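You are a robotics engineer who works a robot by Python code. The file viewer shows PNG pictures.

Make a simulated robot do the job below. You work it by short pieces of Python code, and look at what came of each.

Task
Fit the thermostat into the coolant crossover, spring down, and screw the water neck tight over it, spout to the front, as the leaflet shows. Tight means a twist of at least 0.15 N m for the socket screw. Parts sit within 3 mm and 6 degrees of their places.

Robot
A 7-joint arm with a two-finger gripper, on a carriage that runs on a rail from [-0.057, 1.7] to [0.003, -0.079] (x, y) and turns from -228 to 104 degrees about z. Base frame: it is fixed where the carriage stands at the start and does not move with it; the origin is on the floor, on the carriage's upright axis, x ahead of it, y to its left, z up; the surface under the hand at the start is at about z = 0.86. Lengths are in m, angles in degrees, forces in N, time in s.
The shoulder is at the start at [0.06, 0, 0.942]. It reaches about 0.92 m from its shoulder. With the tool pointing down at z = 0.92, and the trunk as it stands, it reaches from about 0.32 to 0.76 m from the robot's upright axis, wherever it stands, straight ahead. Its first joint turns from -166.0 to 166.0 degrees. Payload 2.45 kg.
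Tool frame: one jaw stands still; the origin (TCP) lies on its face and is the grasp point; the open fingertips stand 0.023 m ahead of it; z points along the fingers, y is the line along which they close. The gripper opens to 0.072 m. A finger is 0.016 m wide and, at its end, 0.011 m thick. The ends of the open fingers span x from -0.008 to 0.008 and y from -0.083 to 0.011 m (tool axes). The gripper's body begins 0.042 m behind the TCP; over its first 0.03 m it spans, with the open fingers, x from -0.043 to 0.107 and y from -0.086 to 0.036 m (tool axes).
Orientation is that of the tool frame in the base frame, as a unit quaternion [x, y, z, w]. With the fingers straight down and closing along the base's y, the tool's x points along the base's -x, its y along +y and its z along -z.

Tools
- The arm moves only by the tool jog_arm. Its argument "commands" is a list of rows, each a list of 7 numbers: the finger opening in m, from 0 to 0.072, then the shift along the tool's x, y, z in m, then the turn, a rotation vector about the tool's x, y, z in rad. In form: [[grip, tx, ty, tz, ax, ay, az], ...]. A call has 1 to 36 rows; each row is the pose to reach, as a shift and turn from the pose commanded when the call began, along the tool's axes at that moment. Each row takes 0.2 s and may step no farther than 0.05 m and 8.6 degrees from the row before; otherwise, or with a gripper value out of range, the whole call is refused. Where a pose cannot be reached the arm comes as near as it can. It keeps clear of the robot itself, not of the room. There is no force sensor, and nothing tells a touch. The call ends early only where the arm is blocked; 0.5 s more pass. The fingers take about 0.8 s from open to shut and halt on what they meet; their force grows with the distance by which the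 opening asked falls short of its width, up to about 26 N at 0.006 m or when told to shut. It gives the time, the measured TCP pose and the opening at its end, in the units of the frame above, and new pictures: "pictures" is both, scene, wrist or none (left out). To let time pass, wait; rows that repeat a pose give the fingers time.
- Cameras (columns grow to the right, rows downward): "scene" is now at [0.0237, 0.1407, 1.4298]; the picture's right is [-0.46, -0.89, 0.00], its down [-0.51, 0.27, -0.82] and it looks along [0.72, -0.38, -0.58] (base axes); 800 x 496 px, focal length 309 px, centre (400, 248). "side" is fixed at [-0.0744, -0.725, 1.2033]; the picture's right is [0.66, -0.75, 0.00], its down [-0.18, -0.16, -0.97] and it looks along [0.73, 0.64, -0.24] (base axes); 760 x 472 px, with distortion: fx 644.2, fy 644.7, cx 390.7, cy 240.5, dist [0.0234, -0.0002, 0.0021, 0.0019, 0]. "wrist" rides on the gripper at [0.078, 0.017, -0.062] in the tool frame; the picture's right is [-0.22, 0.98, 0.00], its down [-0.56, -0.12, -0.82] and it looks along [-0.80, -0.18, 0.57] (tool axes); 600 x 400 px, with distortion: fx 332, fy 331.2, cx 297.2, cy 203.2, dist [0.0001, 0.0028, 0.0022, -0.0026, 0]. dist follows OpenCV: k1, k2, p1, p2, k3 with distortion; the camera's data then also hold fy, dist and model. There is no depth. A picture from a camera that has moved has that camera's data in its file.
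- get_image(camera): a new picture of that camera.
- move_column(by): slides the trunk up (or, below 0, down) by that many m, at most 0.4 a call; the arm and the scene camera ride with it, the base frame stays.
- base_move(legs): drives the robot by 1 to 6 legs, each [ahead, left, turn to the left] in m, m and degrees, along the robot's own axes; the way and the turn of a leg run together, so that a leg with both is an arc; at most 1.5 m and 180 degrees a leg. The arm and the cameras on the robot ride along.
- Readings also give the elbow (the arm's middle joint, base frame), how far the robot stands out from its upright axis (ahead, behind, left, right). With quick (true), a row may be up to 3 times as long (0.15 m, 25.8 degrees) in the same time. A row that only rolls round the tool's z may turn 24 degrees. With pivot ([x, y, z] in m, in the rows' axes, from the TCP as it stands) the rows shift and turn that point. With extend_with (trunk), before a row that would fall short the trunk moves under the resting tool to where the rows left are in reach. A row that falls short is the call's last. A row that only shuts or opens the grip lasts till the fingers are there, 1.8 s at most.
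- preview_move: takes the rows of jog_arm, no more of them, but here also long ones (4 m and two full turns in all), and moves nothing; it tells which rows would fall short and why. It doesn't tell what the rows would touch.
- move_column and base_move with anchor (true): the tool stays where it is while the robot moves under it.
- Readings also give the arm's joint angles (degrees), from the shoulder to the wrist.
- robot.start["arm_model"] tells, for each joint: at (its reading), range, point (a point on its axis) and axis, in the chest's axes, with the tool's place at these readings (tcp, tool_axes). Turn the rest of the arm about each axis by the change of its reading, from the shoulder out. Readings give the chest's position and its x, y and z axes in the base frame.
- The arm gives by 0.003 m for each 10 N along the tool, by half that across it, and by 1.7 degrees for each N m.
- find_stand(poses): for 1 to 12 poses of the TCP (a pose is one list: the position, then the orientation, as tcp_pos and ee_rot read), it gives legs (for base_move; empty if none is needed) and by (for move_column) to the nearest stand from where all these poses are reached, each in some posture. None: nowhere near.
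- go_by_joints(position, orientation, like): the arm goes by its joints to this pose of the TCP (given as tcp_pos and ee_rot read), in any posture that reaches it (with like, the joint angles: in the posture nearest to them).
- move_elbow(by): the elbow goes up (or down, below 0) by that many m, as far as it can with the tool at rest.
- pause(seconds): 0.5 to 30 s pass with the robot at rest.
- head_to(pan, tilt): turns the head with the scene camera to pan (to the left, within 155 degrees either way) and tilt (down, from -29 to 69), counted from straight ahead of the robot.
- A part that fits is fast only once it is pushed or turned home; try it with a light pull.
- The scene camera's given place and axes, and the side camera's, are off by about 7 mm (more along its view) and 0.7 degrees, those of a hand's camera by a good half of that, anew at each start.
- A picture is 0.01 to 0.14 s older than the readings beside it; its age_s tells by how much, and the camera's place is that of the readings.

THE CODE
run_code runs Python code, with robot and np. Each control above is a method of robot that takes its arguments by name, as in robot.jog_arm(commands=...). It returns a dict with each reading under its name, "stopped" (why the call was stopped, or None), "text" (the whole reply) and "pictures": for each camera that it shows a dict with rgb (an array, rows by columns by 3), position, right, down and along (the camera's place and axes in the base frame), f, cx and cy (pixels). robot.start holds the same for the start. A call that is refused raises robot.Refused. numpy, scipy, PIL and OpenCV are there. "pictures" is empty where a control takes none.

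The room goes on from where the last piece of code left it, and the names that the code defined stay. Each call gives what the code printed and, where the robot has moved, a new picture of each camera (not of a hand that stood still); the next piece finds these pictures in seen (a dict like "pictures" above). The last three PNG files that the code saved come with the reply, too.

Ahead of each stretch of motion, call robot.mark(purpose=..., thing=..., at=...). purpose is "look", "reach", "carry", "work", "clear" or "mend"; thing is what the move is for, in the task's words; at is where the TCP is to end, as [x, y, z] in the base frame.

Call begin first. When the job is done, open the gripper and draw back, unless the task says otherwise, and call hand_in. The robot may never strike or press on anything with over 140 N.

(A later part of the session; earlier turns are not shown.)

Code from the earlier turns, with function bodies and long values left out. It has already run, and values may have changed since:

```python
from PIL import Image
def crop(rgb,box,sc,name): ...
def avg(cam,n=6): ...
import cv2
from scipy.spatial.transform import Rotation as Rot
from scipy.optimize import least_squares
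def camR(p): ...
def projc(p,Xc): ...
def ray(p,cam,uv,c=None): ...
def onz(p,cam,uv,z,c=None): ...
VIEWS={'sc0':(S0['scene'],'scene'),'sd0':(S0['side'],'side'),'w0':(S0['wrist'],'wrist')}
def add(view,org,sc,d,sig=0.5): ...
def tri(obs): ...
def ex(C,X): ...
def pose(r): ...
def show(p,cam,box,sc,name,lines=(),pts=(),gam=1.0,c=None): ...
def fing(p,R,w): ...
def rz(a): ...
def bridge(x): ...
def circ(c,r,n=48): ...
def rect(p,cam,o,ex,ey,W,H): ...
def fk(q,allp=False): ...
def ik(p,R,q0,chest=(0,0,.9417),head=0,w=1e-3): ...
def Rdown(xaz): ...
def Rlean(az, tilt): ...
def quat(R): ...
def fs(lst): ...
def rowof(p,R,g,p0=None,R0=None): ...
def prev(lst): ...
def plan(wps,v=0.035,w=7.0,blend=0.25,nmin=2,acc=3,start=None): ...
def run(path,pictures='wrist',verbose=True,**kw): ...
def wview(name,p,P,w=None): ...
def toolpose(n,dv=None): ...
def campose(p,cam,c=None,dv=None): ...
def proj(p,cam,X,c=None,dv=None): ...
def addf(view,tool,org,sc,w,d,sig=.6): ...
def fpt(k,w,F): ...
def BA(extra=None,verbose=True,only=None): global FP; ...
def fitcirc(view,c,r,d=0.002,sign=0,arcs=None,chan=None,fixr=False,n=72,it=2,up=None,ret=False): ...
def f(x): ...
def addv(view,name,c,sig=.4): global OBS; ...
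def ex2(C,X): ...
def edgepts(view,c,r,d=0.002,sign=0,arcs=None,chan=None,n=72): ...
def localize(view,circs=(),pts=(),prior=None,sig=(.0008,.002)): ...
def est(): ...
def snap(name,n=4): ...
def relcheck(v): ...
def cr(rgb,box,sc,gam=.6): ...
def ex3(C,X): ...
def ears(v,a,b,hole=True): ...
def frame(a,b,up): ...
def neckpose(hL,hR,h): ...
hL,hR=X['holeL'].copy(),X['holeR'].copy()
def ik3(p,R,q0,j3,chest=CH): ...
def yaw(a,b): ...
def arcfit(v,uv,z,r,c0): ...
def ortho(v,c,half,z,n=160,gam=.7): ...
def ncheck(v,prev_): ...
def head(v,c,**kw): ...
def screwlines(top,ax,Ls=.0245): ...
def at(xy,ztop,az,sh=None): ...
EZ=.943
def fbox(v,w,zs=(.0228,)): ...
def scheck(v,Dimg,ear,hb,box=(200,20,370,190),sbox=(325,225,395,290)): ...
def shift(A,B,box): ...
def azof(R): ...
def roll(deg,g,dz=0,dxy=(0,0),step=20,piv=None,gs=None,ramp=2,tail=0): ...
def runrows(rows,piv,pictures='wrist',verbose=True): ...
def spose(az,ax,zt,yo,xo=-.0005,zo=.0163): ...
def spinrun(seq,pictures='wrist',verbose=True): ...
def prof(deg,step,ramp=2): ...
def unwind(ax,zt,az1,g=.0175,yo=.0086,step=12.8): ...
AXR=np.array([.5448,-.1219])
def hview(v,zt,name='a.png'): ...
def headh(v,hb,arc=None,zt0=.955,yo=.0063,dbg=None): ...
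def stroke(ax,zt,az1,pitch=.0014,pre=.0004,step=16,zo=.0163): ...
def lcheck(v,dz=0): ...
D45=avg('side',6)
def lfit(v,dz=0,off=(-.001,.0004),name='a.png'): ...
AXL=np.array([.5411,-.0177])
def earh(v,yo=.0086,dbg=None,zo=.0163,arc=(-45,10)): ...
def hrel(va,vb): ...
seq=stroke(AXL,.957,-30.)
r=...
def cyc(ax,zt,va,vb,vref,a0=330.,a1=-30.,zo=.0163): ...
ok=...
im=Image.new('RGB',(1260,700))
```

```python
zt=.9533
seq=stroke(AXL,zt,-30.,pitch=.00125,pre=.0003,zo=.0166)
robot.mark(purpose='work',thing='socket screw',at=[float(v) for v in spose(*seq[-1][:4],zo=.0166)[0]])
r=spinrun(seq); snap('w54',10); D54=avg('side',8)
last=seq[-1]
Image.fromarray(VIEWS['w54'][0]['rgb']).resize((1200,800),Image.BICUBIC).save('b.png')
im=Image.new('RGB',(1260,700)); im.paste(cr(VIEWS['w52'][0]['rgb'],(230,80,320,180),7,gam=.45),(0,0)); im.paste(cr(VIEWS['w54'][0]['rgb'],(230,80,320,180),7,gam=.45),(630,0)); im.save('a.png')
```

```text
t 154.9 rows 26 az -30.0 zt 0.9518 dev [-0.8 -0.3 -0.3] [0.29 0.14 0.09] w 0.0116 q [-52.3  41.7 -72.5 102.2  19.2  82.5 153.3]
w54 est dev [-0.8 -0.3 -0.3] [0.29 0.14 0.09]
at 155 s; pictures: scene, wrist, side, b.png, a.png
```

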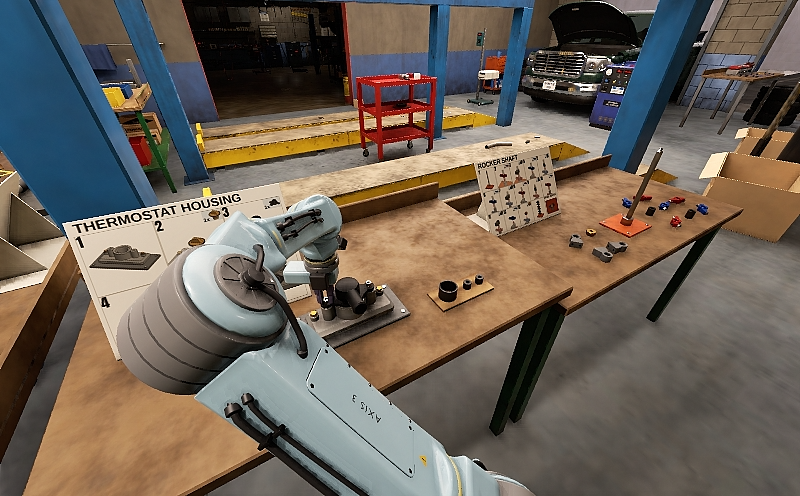

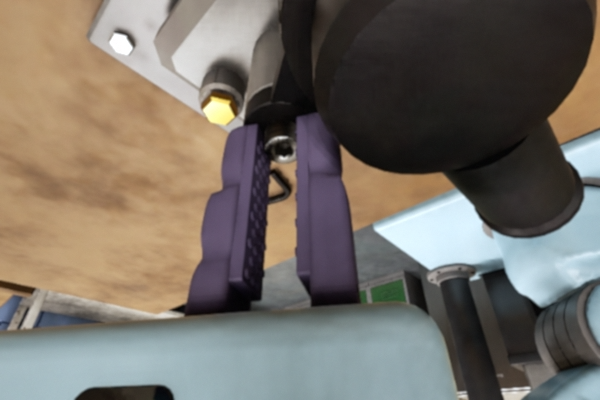

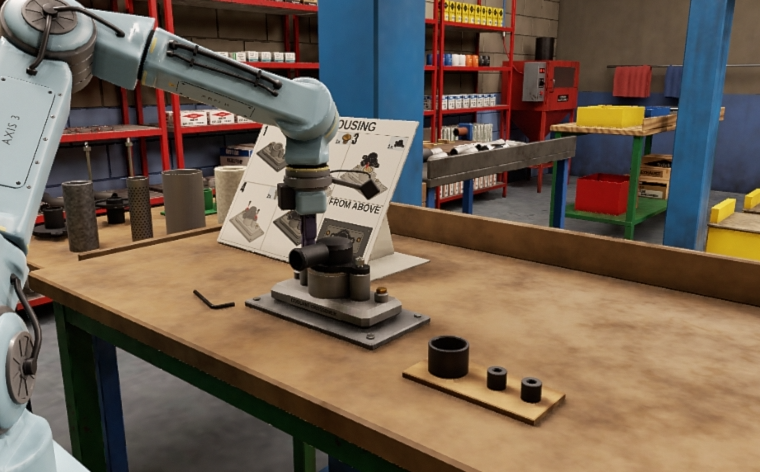

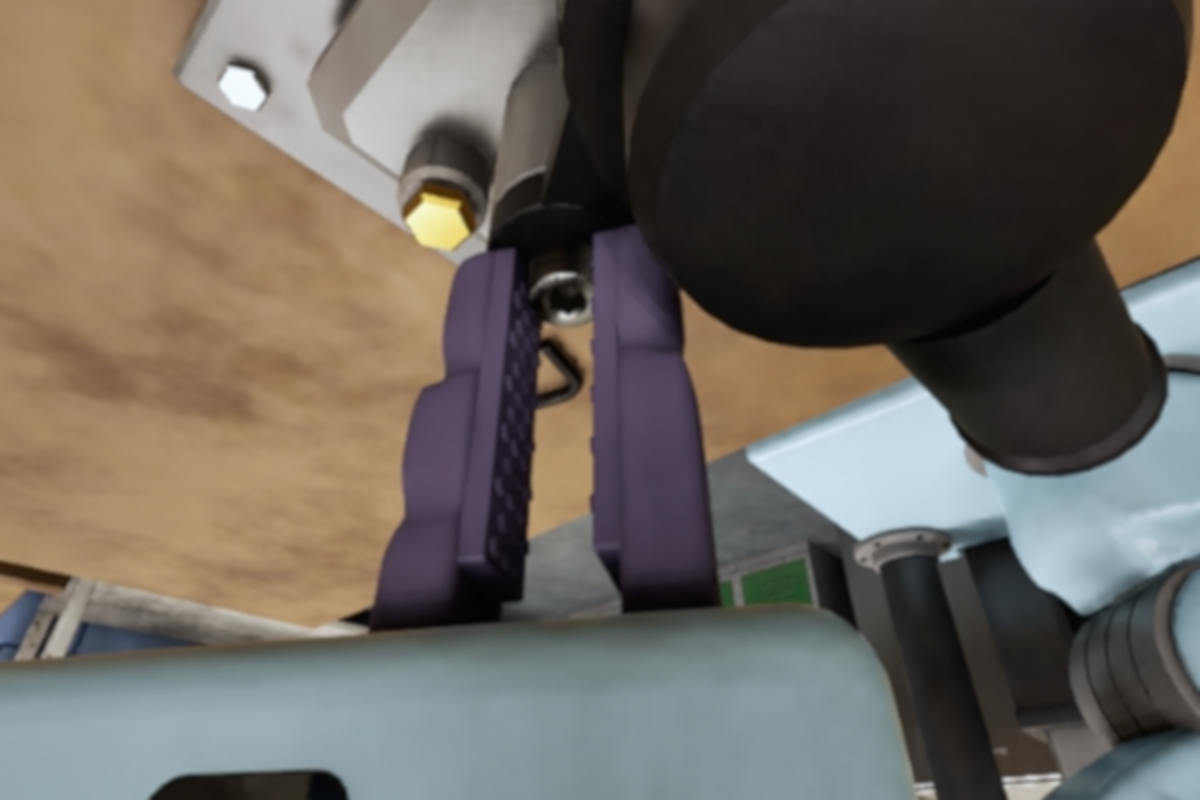

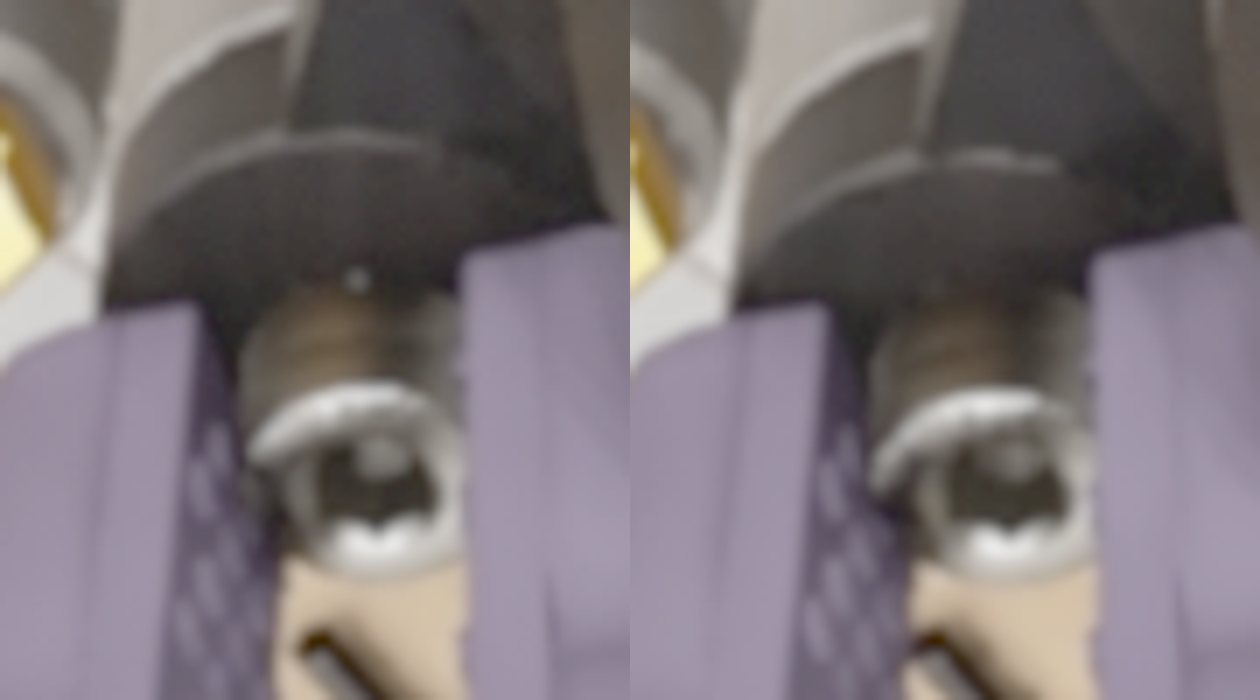

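```python
def motion(va,vb,patches,rigid=((296,112,345,150),(300,290,450,345),(60,372,190,399)),verbose=False):
    """hand motion from va to vb; patches: (box, ('z',height) or ('d',distance))"""
    pa,cam=VIEWS[va]; A=pa['rgb']; B=VIEWS[vb][0]['rgb']
    js=np.array([shift(A,B,b)[0] for b in rigid]); j=js[-1]*0+np.median(js,0)
    t,Rc=campose(pa,cam); tp,tR=toolpose(va)
    Pw=[];S=[]
    for b,(k,val) in patches:
        try: s,cc=shift(A,B,b)
        except Exception: continue
        if cc<.93: continue
        a=cv2.cvtColor(A[b[1]:b[3],b[0]:b[2]],cv2.COLOR_RGB2GRAY).astype(float); a=cv2.GaussianBlur(a,(0,0),1); gy,gx=np.gradient(a); w=gx**2+gy**2
        yy,xx=np.mgrid[b[1]:b[3],b[0]:b[2]]; u=np.array([(xx*w).sum(),(yy*w).sum()])/w.sum()+.5
        H=np.array([[ (gx*gx).sum(),(gx*gy).sum()],[(gx*gy).sum(),(gy*gy).sum()]]); C=np.linalg.inv(H)*4+np.eye(2)*.03**2
        P=np.array(onz(pa,cam,u,.86 if k=='d' else val)).reshape(3)
        if k=='d':
            d=P-t; d/=np.linalg.norm(d)
            if d@Rc[:,2]<0: d=-d
            P=t+d*val
        Pw.append(P); S.append((s-j,np.linalg.cholesky(np.linalg.inv(C)).T))
    Pw=np.array(Pw); u0=proj(pa,cam,Pw)
    def res(x):
        Q=(Pw-tp-x[:3]*1e-3)@Rot.from_rotvec(np.radians(x[3:])).as_matrix()+tp
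        du=proj(pa,cam,Q)-u0
        return np.concatenate([W@(d-s) for d,(s,W) in zip(du,S)])
    so=least_squares(res,np.zeros(6),loss='soft_l1',diff_step=None,x_scale=1.)
    sd=np.sqrt(np.diag(np.linalg.inv(so.jac.T@so.jac)))
    if verbose: print(js,[tuple(np.round(s[0],2)) for s in S])
    print(va,'->',vb,'n',len(S),'jit',j,'mm',np.round(so.x[:3],2),'deg',np.round(so.x[3:],3),'sd yaw',round(sd[5],3),'rms',round(np.sqrt(np.mean(so.fun**2)),2))
    return so.x
PL=[((100,25,140,62),('z',.875)),((80,10,108,50),('z',.866)),((148,20,190,80),('z',.885)),((196,84,240,126),('z',.912)),
    ((20,150,80,210),('z',.86)),((80,160,150,220),('z',.86)),((100,70,160,130),('z',.86)),((20,70,80,130),('z',.86)),((110,240,180,295),('z',.86)),
    ((2,284,62,326),('d',1.5)),((364,268,424,300),('d',3.)),((366,212,400,244),('d',.55)),((425,258,480,296),('d',.6)),((480,380,530,398),('d',3.)),
    ((345,145,440,180),('z',.969)),((478,205,560,242),('z',.965)),((560,10,599,110),('z',.969))]
r=spinrun([last[:4]+(.0175,last[5])]); snap('w55',10)
motion('w54','w55',PL,verbose=True)
motion('w52','w54',PL); motion('w50','w52',PL); motion('w48','w50',PL)
```

```text
t 155.4 rows 1 az -30.0 zt 0.9518 dev [-1.6 -1.3 -0.1] [ 0.11 -0.32  0.08] w 0.0174 q [-52.7  41.6 -72.9 102.6  19.6  81.8 153.3]
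w55 est dev [-1.6 -1.3 -0.1] [ 0.11 -0.32  0.08]
[[-0.6   2.61]
 [ 2.03  0.72]
 [-0.08  0.01]] [(np.float64(0.72), np.float64(2.94)), (np.float64(1.27), np.float64(3.09)), (np.float64(-0.33), np.float64(1.89)), (np.float64(-0.94), np.float64(1.05)), (np.float64(3.54), np.float64(2.12)), (np.float64(2.3), np.float64(1.83)), (np.float64(1.53), np.float64(2.78)), (np.float64(2.45), np.float64(2.74)), (np.float64(6.26), np.float64(2.24)), (np.float64(4.84), np.float64(1.56)), (np.float64(3.09), np.float64(0.89)), (np.float64(4.46), np.float64(1.1)), (np.float64(6.26), np.float64(2.87)), (np.float64(-3.2), np.float64(-1.35)), (np.float64(-0.51), np.float64(-1.4)), (np.float64(-8.68), np.float64(-0.04))]
w54 -> w55 n 16 jit [-0.08  0.72] mm [-0.52 -0.93  0.48] deg [-0.08  -0.345 -0.732] sd yaw 0.005 rms 21.15
w52 -> w54 n 17 jit [-0.22  0.01] mm [ 0.35 -0.07 -1.34] deg [0.243 0.195 0.844] sd yaw 0.008 rms 16.79
w50 -> w52 n 17 jit [-0.04  0.35] mm [-0.34  0.38 -1.74] deg [ 0.085  0.025 -0.479] sd yaw 0.004 rms 7.9
w48 -> w50 n 17 jit [0.   0.01] mm [-0.28  0.15 -0.22] deg [ 0.188  0.089 -0.158] sd yaw 0.004 rms 3.39
at 155 s; pictures: scene, wrist, side
```

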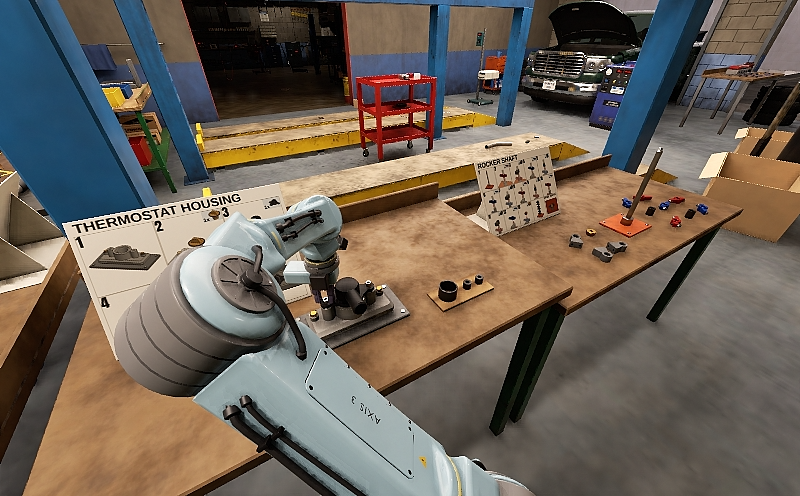

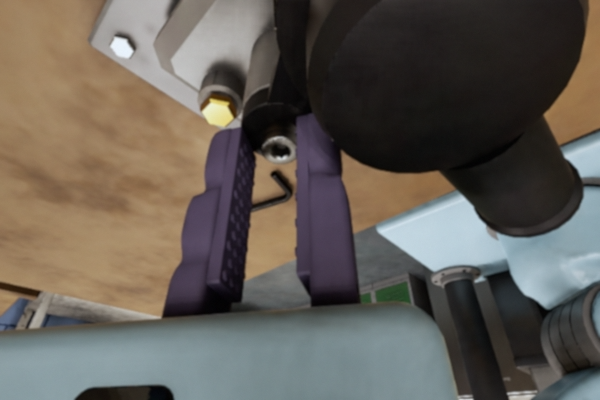

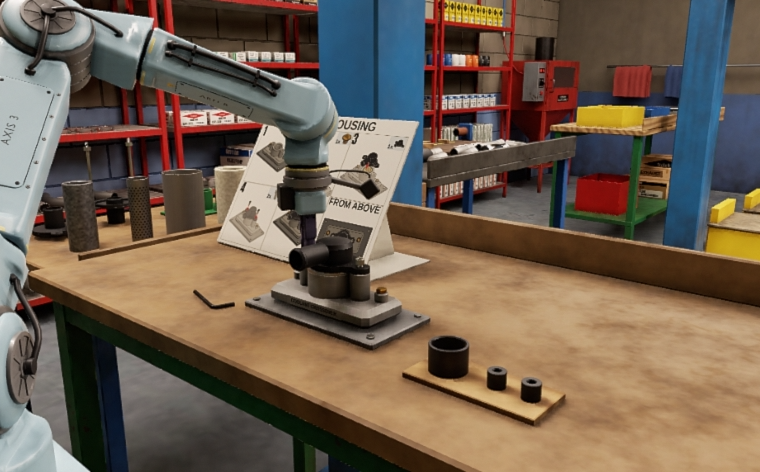

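```python
RG=((66,378,186,399),)
def motion(va,vb,patches,rigid=RG,verbose=False,sig=.12):
    pa,cam=VIEWS[va]; A=pa['rgb']; B=VIEWS[vb][0]['rgb']
    js=np.array([shift(A,B,b)[0] for b in rigid]); j=np.median(js,0)
    t,Rc=campose(pa,cam); tp,tR=toolpose(va)
    Pw=[];S=[];bb=[]
    for b,(k,val) in patches:
        try: s,cc=shift(A,B,b)
        except Exception: continue
        if cc<.95: continue
        a=cv2.cvtColor(A[b[1]:b[3],b[0]:b[2]],cv2.COLOR_RGB2GRAY).astype(float); a=cv2.GaussianBlur(a,(0,0),1); gy,gx=np.gradient(a); w=gx**2+gy**2
        yy,xx=np.mgrid[b[1]:b[3],b[0]:b[2]]; u=np.array([(xx*w).sum(),(yy*w).sum()])/w.sum()+.5
        H=np.array([[ (gx*gx).sum(),(gx*gy).sum()],[(gx*gy).sum(),(gy*gy).sum()]]); Hn=H/np.linalg.eigvalsh(H)[-1]; C=np.linalg.inv(H)*4+np.linalg.inv(Hn)*sig**2
        P=np.array(onz(pa,cam,u,.86 if k=='d' else val)).reshape(3)
        if k=='d':
            d=P-t; d/=np.linalg.norm(d)
            if d@Rc[:,2]<0: d=-d
            P=t+d*val
        Pw.append(P); S.append((s-j,np.linalg.cholesky(np.linalg.inv(C)).T)); bb.append(b)
    Pw=np.array(Pw); u0=proj(pa,cam,Pw)
    def dU(x):
        Q=(Pw-tp-x[:3]*1e-3)@Rot.from_rotvec(np.radians(x[3:])).as_matrix()+tp
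        return proj(pa,cam,Q)-u0
    def res(x): return np.concatenate([W@(d-s) for d,(s,W) in zip(dU(x),S)])
    so=least_squares(res,np.zeros(6),loss='soft_l1')
    sd=np.sqrt(np.diag(np.linalg.inv(so.jac.T@so.jac)))
    if verbose:
        for b,s,d in zip(bb,S,dU(so.x)): print(b,np.round(s[0],2),np.round(d-s[0],2))
    print(va,'->',vb,'n',len(S),'jit',j,'mm',np.round(so.x[:3],2),'deg',np.round(so.x[3:],3),'sd yaw',round(sd[5],3),'med',round(np.median(np.abs(so.fun)),2))
    return so.x
PL2=PL[:-3]
motion('w54','w55',PL2,verbose=True)
for a,b in [('w48','w50'),('w50','w52'),('w52','w54'),('w48','w54'),('w50','w54'),('w48','w55'),('w50','w55'),('w52','w55'),('w47','w49'),('w49','w51'),('w51','w53'),('w49','w48'),('w51','w50'),('w53','w52')]: motion(a,b,PL2)
im=Image.new('RGB',(1500,1000))
for i,v in enumerate(['w48','w50','w52','w54','w55','w53']): im.paste(cr(VIEWS[v][0]['rgb'],(255,122,305,172),10,gam=.6),((i%3)*500,(i//3)*500))
im.save('a.png')
```

```text
(100, 25, 140, 62) [0.72 3.66] [-0.21 -0.19]
(80, 10, 108, 50) [1.27 3.81] [-0.14  0.16]
(148, 20, 190, 80) [-0.33  2.61] [-0.   0.2]
(196, 84, 240, 126) [-0.94  1.77] [ 0.   -0.02]
(20, 150, 80, 210) [3.54 2.84] [0.18 0.19]
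(80, 160, 150, 220) [2.3  2.55] [0.45 0.06]
(100, 70, 160, 130) [1.53 3.5 ] [-0.44 -0.49]
(20, 70, 80, 130) [2.45 3.46] [0.34 0.17]
(2, 284, 62, 326) [6.26 2.96] [-0.26 -0.13]
(364, 268, 424, 300) [4.84 2.28] [-0.04  0.05]
(366, 212, 400, 244) [3.09 1.61] [0.12 0.09]
(425, 258, 480, 296) [4.46 1.82] [-0.21 -0.08]
(480, 380, 530, 398) [6.26 3.59] [1.13 0.02]
w54 -> w55 n 13 jit [-0.08  0.  ] mm [-0.6  -0.68 -0.05] deg [-0.169 -0.419 -0.739] sd yaw 0.017 med 0.79
w48 -> w50 n 14 jit [-0.03  0.01] mm [-0.26  0.14 -0.07] deg [ 0.161  0.108 -0.177] sd yaw 0.012 med 0.35
w50 -> w52 n 14 jit [-0.05 -0.02] mm [-0.27  0.28 -1.64] deg [ 0.015 -0.002 -0.482] sd yaw 0.011 med 0.48
w52 -> w54 n 14 jit [0.08 0.  ] mm [ 0.37 -0.44 -1.  ] deg [0.227 0.19  0.89 ] sd yaw 0.016 med 0.59
w48 -> w54 n 13 jit [0.06 0.01] mm [-0.11 -0.03 -2.74] deg [0.413 0.338 0.246] sd yaw 0.018 med 0.88
w50 -> w54 n 14 jit [ 0.07 -0.01] mm [ 0.11 -0.19 -2.59] deg [0.241 0.197 0.42 ] sd yaw 0.017 med 0.78
w48 -> w55 n 12 jit [-0.05  0.01] mm [-0.8  -0.67 -2.75] deg [ 0.232 -0.12  -0.501] sd yaw 0.02 med 0.98
w50 -> w55 n 12 jit [-0.04  0.  ] mm [-0.55 -0.84 -2.57] deg [ 0.048 -0.249 -0.331] sd yaw 0.016 med 0.7
w52 -> w55 n 13 jit [-0.02  0.02] mm [-0.22 -1.13 -1.01] deg [ 0.059 -0.237  0.167] sd yaw 0.014 med 0.37
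w47 -> w49 n 14 jit [0.08 0.01] mm [-0.38  0.05 -0.46] deg [0.054 0.081 0.571] sd yaw 0.015 med 0.65
w49 -> w51 n 14 jit [0.   0.03] mm [-0.43  0.46 -1.11] deg [-0.236  0.071 -0.176] sd yaw 0.013 med 0.42
w51 -> w53 n 14 jit [-0.02  0.02] mm [ 0.05 -0.61 -1.05] deg [0.024 0.205 0.013] sd yaw 0.014 med 0.41
w49 -> w48 n 12 jit [0.06 0.  ] mm [ 1.31  2.22 -0.81] deg [-0.187 -0.107  0.495] sd yaw 0.014 med 0.72
w51 -> w50 n 13 jit [ 0.09 -0.01] mm [1.46 1.87 0.25] deg [ 0.204 -0.067  0.487] sd yaw 0.017 med 0.85
w53 -> w52 n 13 jit [ 0.07 -0.05] mm [ 1.17  2.78 -0.21] deg [ 0.165 -0.248 -0.019] sd yaw 0.016 med 0.6
at 155 s; pictures: a.png
```

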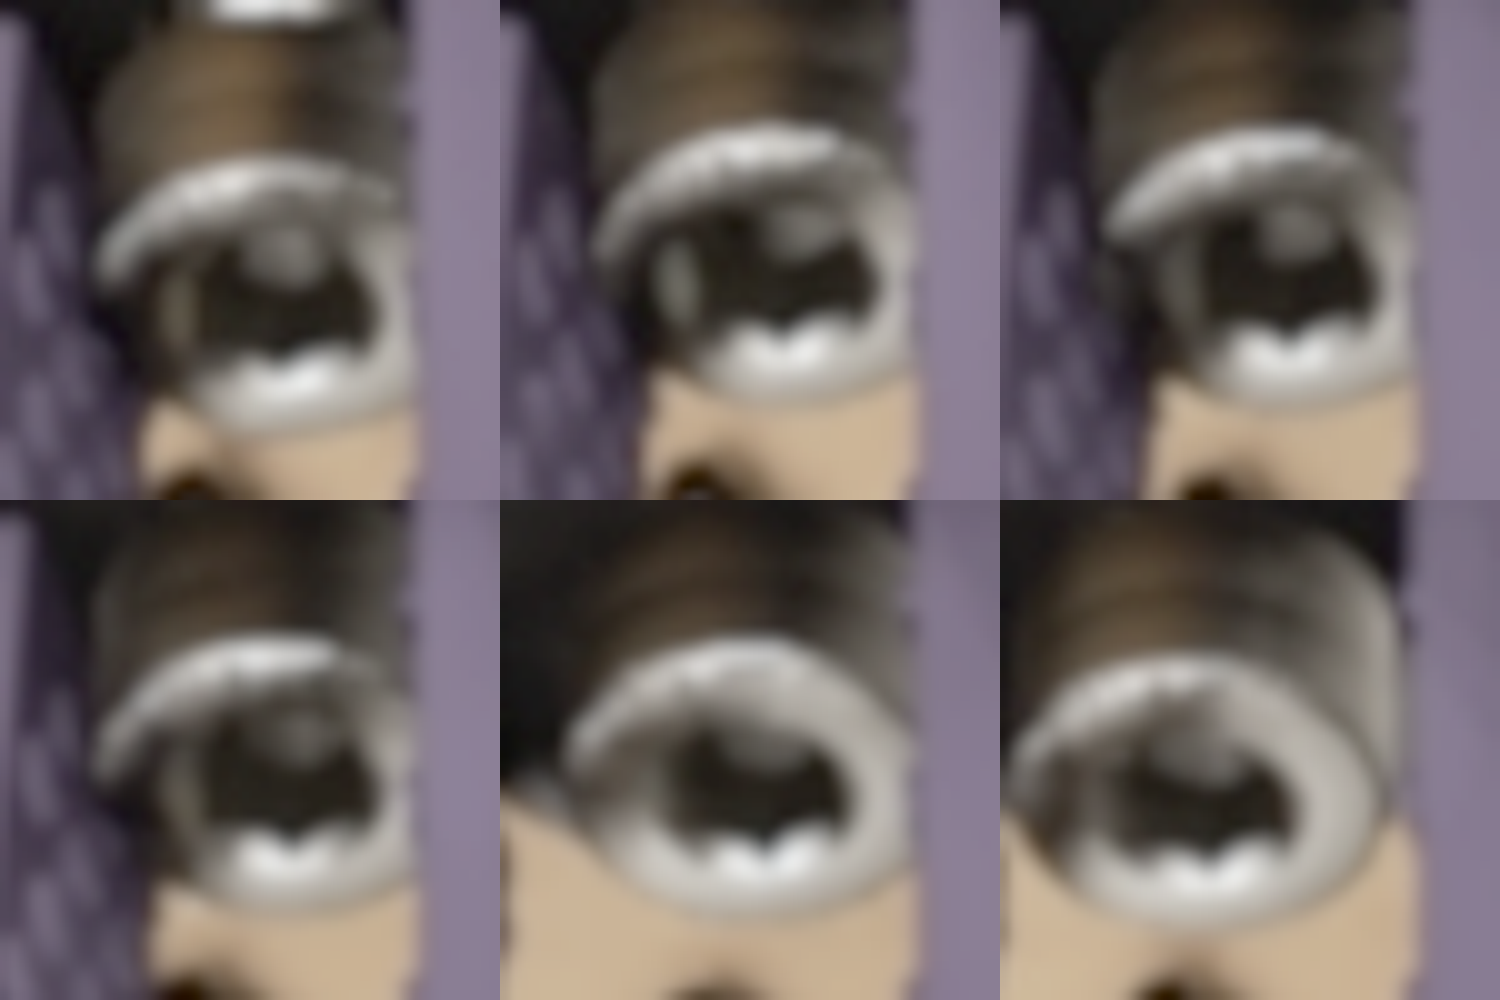

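```python
def hdz(va,vb,patches=None,box=(262,134,294,166),yo=.0063,zo=.0168):
    x=motion(va,vb,PL2 if patches is None else patches)
    pa,cam=VIEWS[va]; tp,tR=toolpose(va); h=tp+tR@[0,-yo,zo]
    s,cc=shift(pa['rgb'],VIEWS[vb][0]['rgb'],box)
    f=lambda P:proj(pa,cam,(P-tp-x[:3]*1e-3)@Rot.from_rotvec(np.radians(x[3:])).as_matrix()+tp)[0]-proj(pa,cam,h)[0]
    d0=f(h); k=f(h+[0,0,.001])-d0
    print('    head shift',s,cc,'static',np.round(d0,2),'dz mm',round((s[1]-d0[1])/k[1],2),'side px',round(s[0]-d0[0],2))
for a,b in [('w48','w50'),('w50','w52'),('w52','w54')]: hdz(a,b,box=(270,134,295,164))
for a,b in [('w47','w49'),('w49','w51'),('w51','w53')]: hdz(a,b,box=(256,136,293,168),yo=.0086)
hdz('w53','w55',box=(256,136,290,168),yo=.0086)
```

```text
w48 -> w50 n 14 jit [-0.03  0.01] mm [-0.26  0.14 -0.07] deg [ 0.161  0.108 -0.177] sd yaw 0.012 med 0.35
    head shift [ 0.14 -3.09] 0.978 static [-0.22 -0.55] dz mm -1.17 side px 0.36
w50 -> w52 n 14 jit [-0.05 -0.02] mm [-0.27  0.28 -1.64] deg [ 0.015 -0.002 -0.482] sd yaw 0.011 med 0.48
    head shift [0.24 0.34] 0.984 static [-0.09  2.84] dz mm -1.13 side px 0.33
w52 -> w54 n 14 jit [0.08 0.  ] mm [ 0.37 -0.44 -1.  ] deg [0.227 0.19  0.89 ] sd yaw 0.016 med 0.59
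    head shift [0.06 0.61] 0.986 static [-0.29  2.97] dz mm -1.07 side px 0.35
w47 -> w49 n 14 jit [0.08 0.01] mm [-0.38  0.05 -0.46] deg [0.054 0.081 0.571] sd yaw 0.015 med 0.65
    head shift [-0.55 -2.41] 0.976 static [-0.84  0.09] dz mm -1.15 side px 0.29
w49 -> w51 n 14 jit [0.   0.03] mm [-0.43  0.46 -1.11] deg [-0.236  0.071 -0.176] sd yaw 0.013 med 0.42
    head shift [ 0.06 -0.94] 0.979 static [-0.27  1.27] dz mm -1.01 side px 0.33
w51 -> w53 n 14 jit [-0.02  0.02] mm [ 0.05 -0.61 -1.05] deg [0.024 0.205 0.013] sd yaw 0.014 med 0.41
    head shift [-0.96  0.85] 0.987 static [-1.39  3.13] dz mm -1.04 side px 0.43
w53 -> w55 n 14 jit [ 0.07 -0.02] mm [ 0.91  1.52 -1.04] deg [ 0.206 -0.499  0.149] sd yaw 0.014 med 0.53
    head shift [ 5.39 -1.33] 0.966 static [5.46 1.49] dz mm -1.29 side px -0.07
at 155 s; pictures: none, as the robot has not moved
```

```python
zo=.0167
seq=[s+(zo,) for s in unwind(AXL,.9521,330.)][2:]
robot.mark(purpose='work',thing='socket screw',at=[float(v) for v in spose(*seq[-1][:4],zo=zo)[0]])
r=spinrun(seq); snap('w56',6)
hdz('w53','w56',box=(256,136,293,168),yo=.0086)
if not r['stopped']:
    seq=stroke(AXL,.9521,-30.,pitch=.0011,pre=.0001,zo=zo); last=seq[-1]
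    robot.mark(purpose='work',thing='socket screw',at=[float(v) for v in spose(*seq[-1][:4],zo=zo)[0]])
    r=spinrun(seq); snap('w57',10)
    hdz('w54','w57',box=(270,134,295,164)); motion('w48','w57',PL2)
    im=Image.new('RGB',(1500,500))
    for i,v in enumerate(['w54','w56','w57']): im.paste(cr(VIEWS[v][0]['rgb'],(255,122,305,172),10,gam=.6),((i%3)*500,(i//3)*500))
    im.save('a.png')
```

```text
t 162.1 rows 31 az 330.0 zt 0.9521 dev [-2.3 -0.9  0.3] [-0.02 -0.06 -0.08] w 0.0174 q [   8.1   22.9   18.4  102.8  -26.3   65.2 -153.9]
w56 est dev [-2.3 -0.9  0.3] [-0.02 -0.06 -0.08]
w53 -> w56 n 14 jit [-0.04 -0.02] mm [-0.98 -0.57 -1.28] deg [ 0.027 -0.233  0.022] sd yaw 0.013 med 0.58
    head shift [-2.27 -0.26] 0.929 static [-3.3  2.1] dz mm -1.07 side px 1.03
t 167.9 rows 26 az -30.0 zt 0.9509 dev [-1.  -0.1  1. ] [ 0.3   0.01 -0.07] w 0.0115 q [-52.4  41.3 -72.3 102.3  19.   82.1 153.9]
w57 est dev [-1.  -0.1  1. ] [ 0.3   0.01 -0.07]
w54 -> w57 n 14 jit [-0.16  0.03] mm [-0.7   0.48  0.12] deg [-0.141 -0.006 -0.66 ] sd yaw 0.014 med 0.54
    head shift [-0.64 -2.41] 0.973 static [-0.51 -1.78] dz mm -0.29 side px -0.13
w48 -> w57 n 13 jit [-0.11  0.04] mm [-0.82  0.5  -2.75] deg [ 0.295  0.333 -0.411] sd yaw 0.021 med 0.79
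at 168 s; pictures: scene, wrist, side, a.png
```

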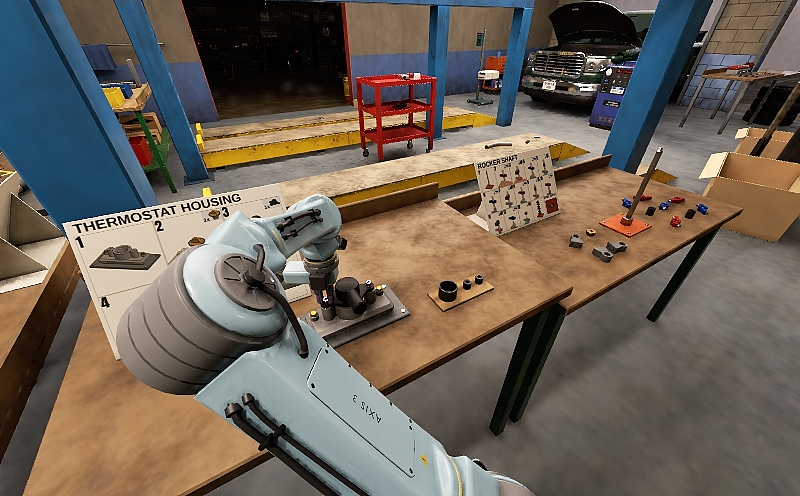

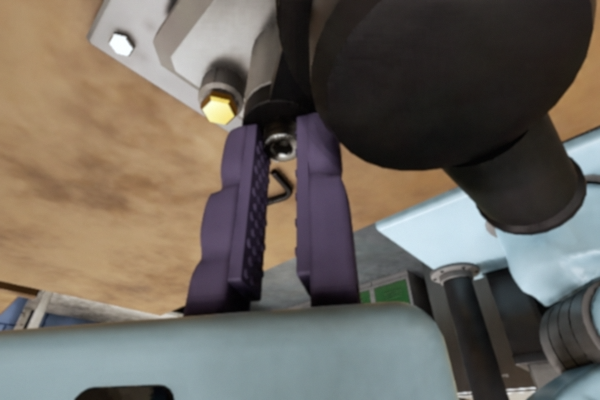

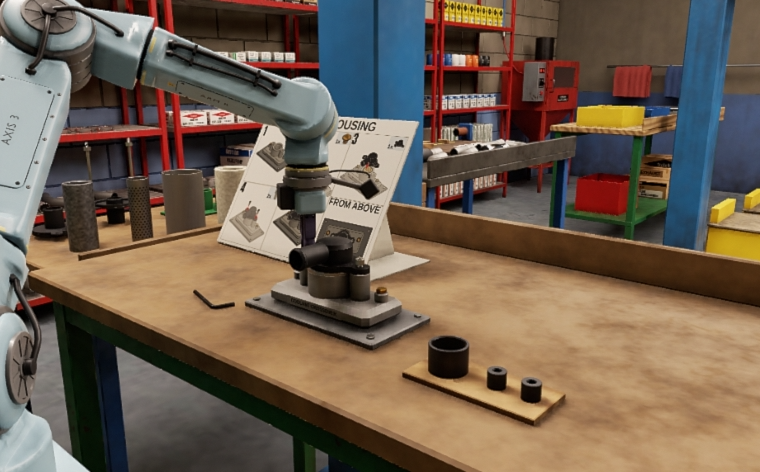

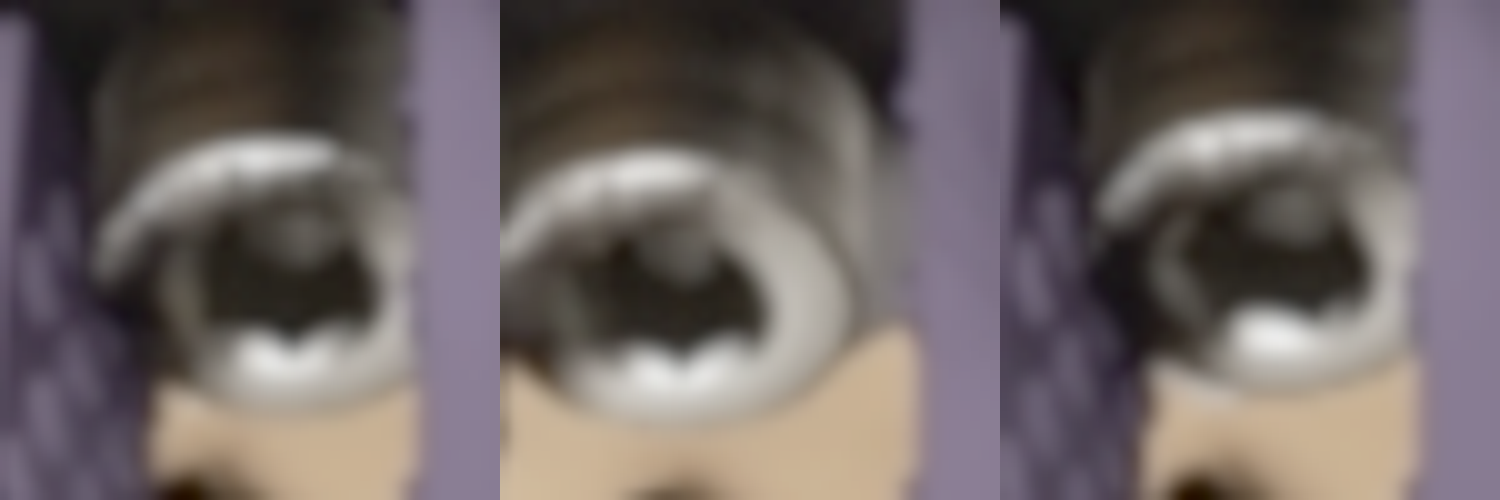

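```python
D57=avg('side',8)
seq=[(last[0],last[1],last[2]+.009*f,last[3],0.0,last[5]) for f in (.17,.5,.83,1.)]
robot.mark(purpose='work',thing='socket screw',at=[float(v) for v in spose(*seq[-1][:4],zo=zo)[0]])
r=spinrun(seq); snap('w58',8); D58=avg('side',8)
hdz('w57','w58',box=(270,134,295,164))
print('hand',shift(D57['rgb'],D58['rgb'],(280,165,335,208)),'spout',shift(D57['rgb'],D58['rgb'],(284,250,308,272)),'plate',shift(D57['rgb'],D58['rgb'],(245,285,430,350)))
im=Image.new('RGB',(1260,700)); im.paste(cr(VIEWS['w57'][0]['rgb'],(230,80,320,180),7,gam=.45),(0,0)); im.paste(cr(VIEWS['w58'][0]['rgb'],(230,80,320,180),7,gam=.45),(630,0)); im.save('a.png')
```

```text
t 169.0 rows 4 az -30.0 zt 0.9599 dev [-0.9 -0.5 -3.5] [0.01 0.09 0.12] w 0.0112 q [-52.6  41.1 -72.6 101.9  18.2  82.6 154. ]
w58 est dev [-0.9 -0.5 -3.5] [0.01 0.09 0.12]
w57 -> w58 n 14 jit [ 0.06 -0.04] mm [ 0.49 -0.15  3.1 ] deg [-0.251  0.126 -0.041] sd yaw 0.02 med 1.02
    head shift [ 0.36 -5.65] 0.978 static [ 0.72 -5.5 ] dz mm -0.07 side px -0.36
hand (array([ 0.1 , -2.28]), 0.963) spout (array([-0.  , -0.03]), 0.999) plate (array([ 0.01, -0.02]), 0.999)
at 169 s; pictures: scene, wrist, side, a.png
```

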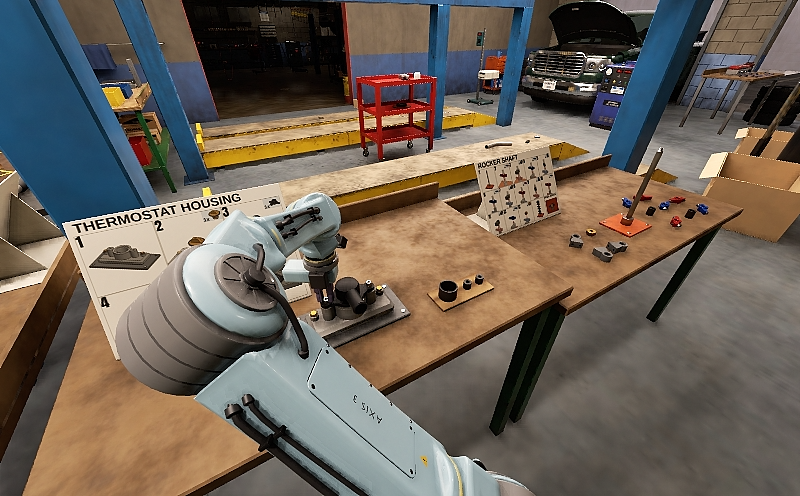

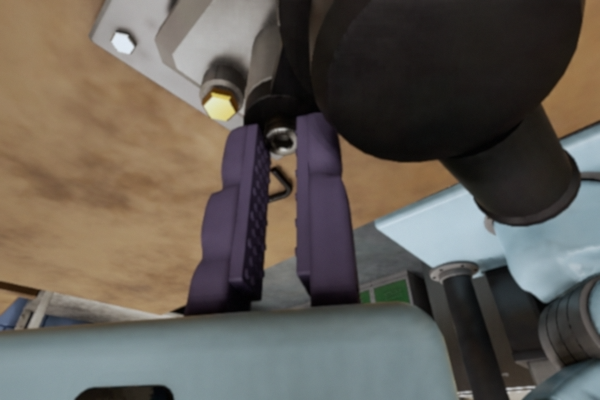

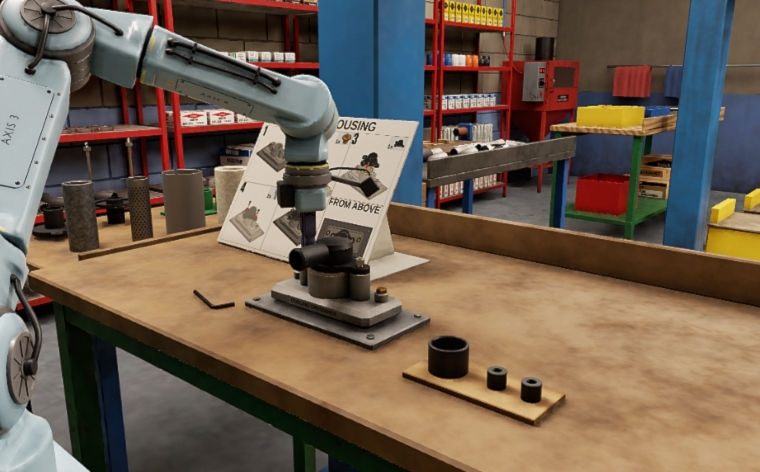

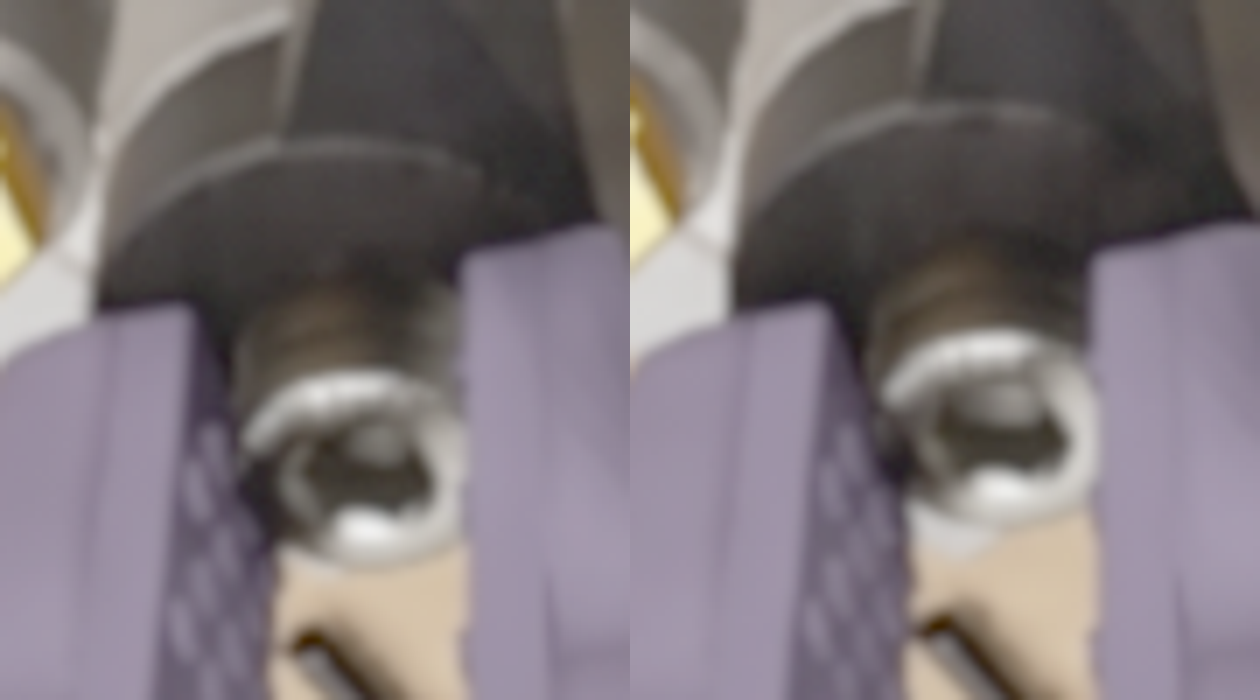

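```python
r=robot.pause(seconds=1.0); print(r['time_s'],r['tcp_pos'],r['width'])
snap('w59',8); motion('w58','w59',PL2)
sc=avg('scene',8); 
cr(sc['rgb'],(55,175,325,365),4,gam=1).save('a.png')
```

```text
170.0 [0.538, -0.0247, 0.9733] 0.0112
w59 est dev [-0.9 -0.5 -3.5] [0.01 0.09 0.12]
w58 -> w59 n 14 jit [ 0.   -0.03] mm [0.21 0.13 0.71] deg [ 0.169 -0.107  0.017] sd yaw 0.01 med 0.24
at 170 s; pictures: scene, wrist, side, a.png
```

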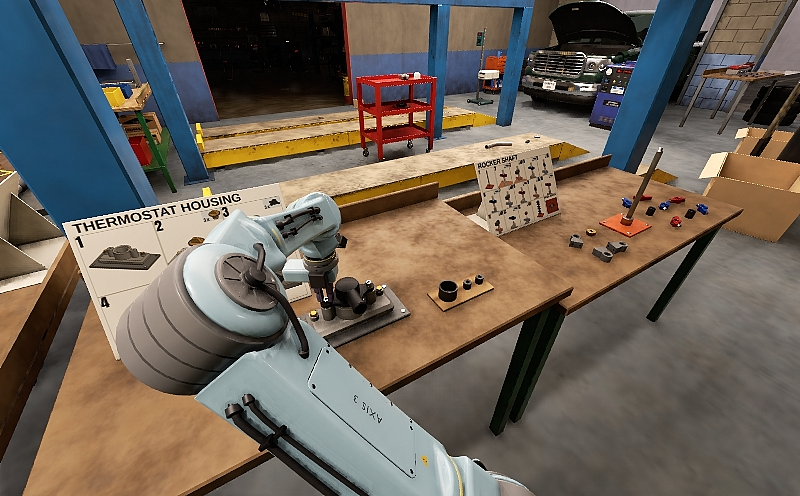

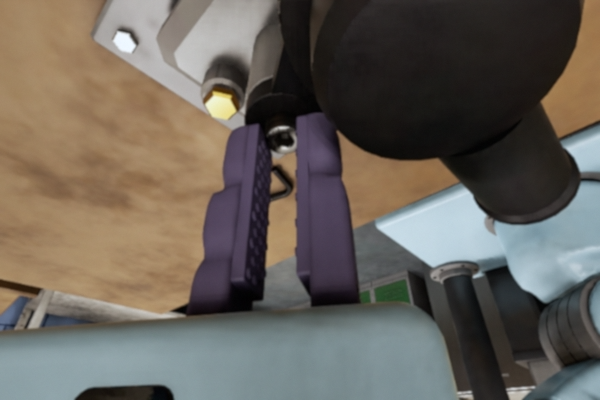

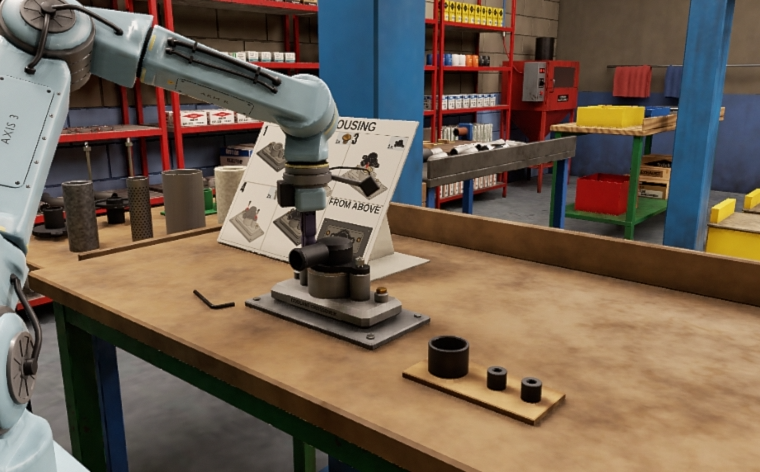

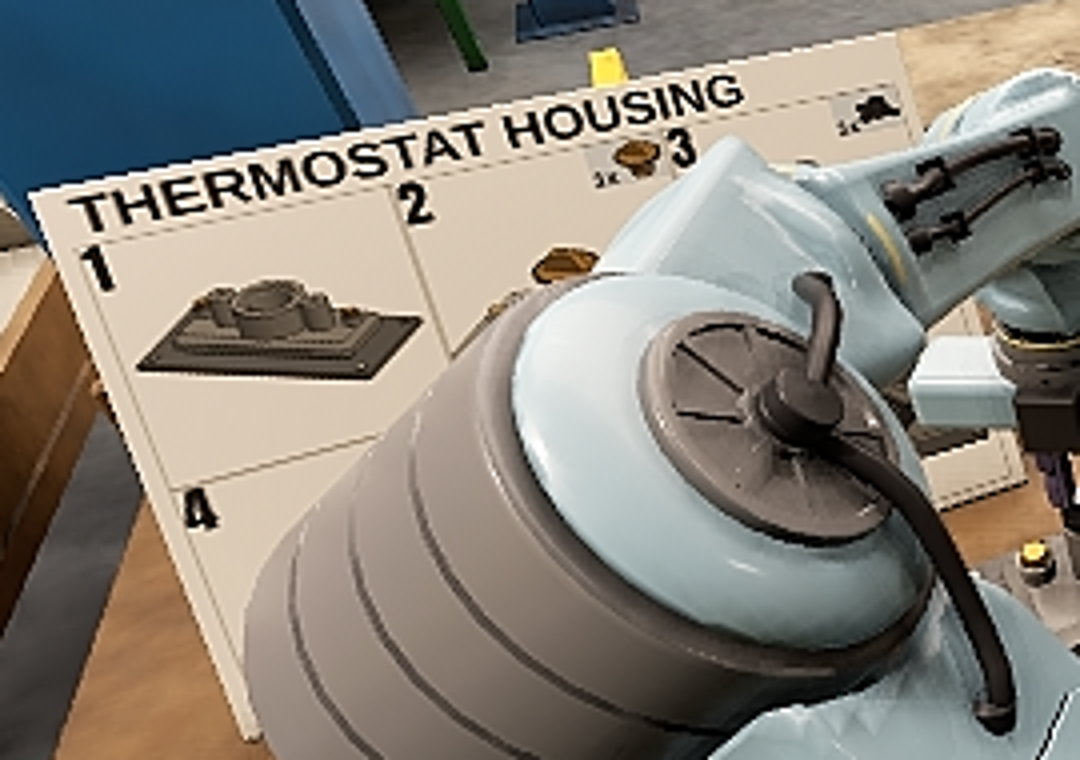

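```python
from scipy.interpolate import PchipInterpolator
from scipy.ndimage import gaussian_filter1d
n=45
fr=prof(358,358/(n-1)); n=len(fr)
az=-30+358*fr
# way of the axis point: up, across, down
s=np.arange(1,n+1)/n
def sm(a,b): 
    u=np.clip((s-a)/(b-a),0,1); return u*u*(3-2*u)
ztop=.9599+(.988-.9599)*sm(0,.3)+(.9553-.988)*sm(.66,1.)
w=sm(.2,.76)
axs=AXL[None]*(1-w[:,None])+AXR[None]*w[:,None]
seq=[(-30.,AXL,.958,.0066,.0175,.0163)]+[(az[i],axs[i],ztop[i],.0086,.0175,.0163) for i in range(n)]
# clearance of the fingers from the dome (top .9715, radius .0275) and spout
cen=(hL[:2]+hR[:2])/2+[.001,0]
for q in seq[::3]:
    p,R=spose(*q[:4],zo=q[5]); C=np.array([p+R@[x,y,.023] for x in(-.008,0,.008) for y in(.011,0,-.0175,-.0285)])
    print(round(q[0]),round(C[0,2],4),round(np.linalg.norm(C[:,:2]-cen,axis=1).min()-.0275,4))
print(len(seq),np.diff(az).max())
```

```text
-30 0.9513 0.0058
-10 0.9567 0.0044
15 0.9649 0.0046
39 0.974 0.0053
64 0.9803 0.0074
88 0.9813 0.0029
112 0.9813 -0.0136
137 0.9813 -0.0198
161 0.9813 -0.0213
186 0.9813 -0.0157
210 0.9813 -0.0041
234 0.9774 0.0077
259 0.9692 0.0156
283 0.9597 0.0155
308 0.9519 0.0081
328 0.9486 0.0037
46 8.136363636363683
at 170 s; pictures: none, as the robot has not moved
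```

```python
robot.mark(purpose='reach',thing='socket screw',at=[float(v) for v in spose(*seq[-1][:4])[0]])
r=spinrun(seq[:35]); snap('w60',4)
if not r['stopped']:
    r=spinrun(seq[35:]); snap('w61',6); D61=avg('side',6)
    print(headh('w61',hR,yo=.0086,dbg='a.png'))
    cr(D61['rgb'],(270,200,420,310),8,gam=.6).save('c.png')
    Image.fromarray(VIEWS['w60'][0]['rgb']).resize((1200,800),Image.BICUBIC).save('b.png')
```

```text
t 177.3 rows 35 az 242.6 zt 0.9817 dev [-0.5  0.2  0.1] [-0.25  0.08  0.11] w 0.0172 q [  2.7  20.4  -3.3  99.8 -18.4  70.4 -88.4]
w60 est dev [-0.5  0.2  0.1] [-0.25  0.08  0.11]
t 180.0 rows 11 az 328.0 zt 0.9553 dev [ 0.1 -0.2  1. ] [-0.02  0.11  0.08] w 0.0172 q [  16.4   23.    13.2  101.2  -24.3   66.5 -167.1]
w61 est dev [ 0.1 -0.2  1. ] [-0.02  0.11  0.08]
(np.float64(0.9551), array([-0.4, -9.5, 17.5]), array([ 0.5452, -0.1217,  0.9341]), np.float64(0.091), np.float64(0.123))
at 180 s; pictures: scene, wrist, side, a.png, c.png, b.png
```

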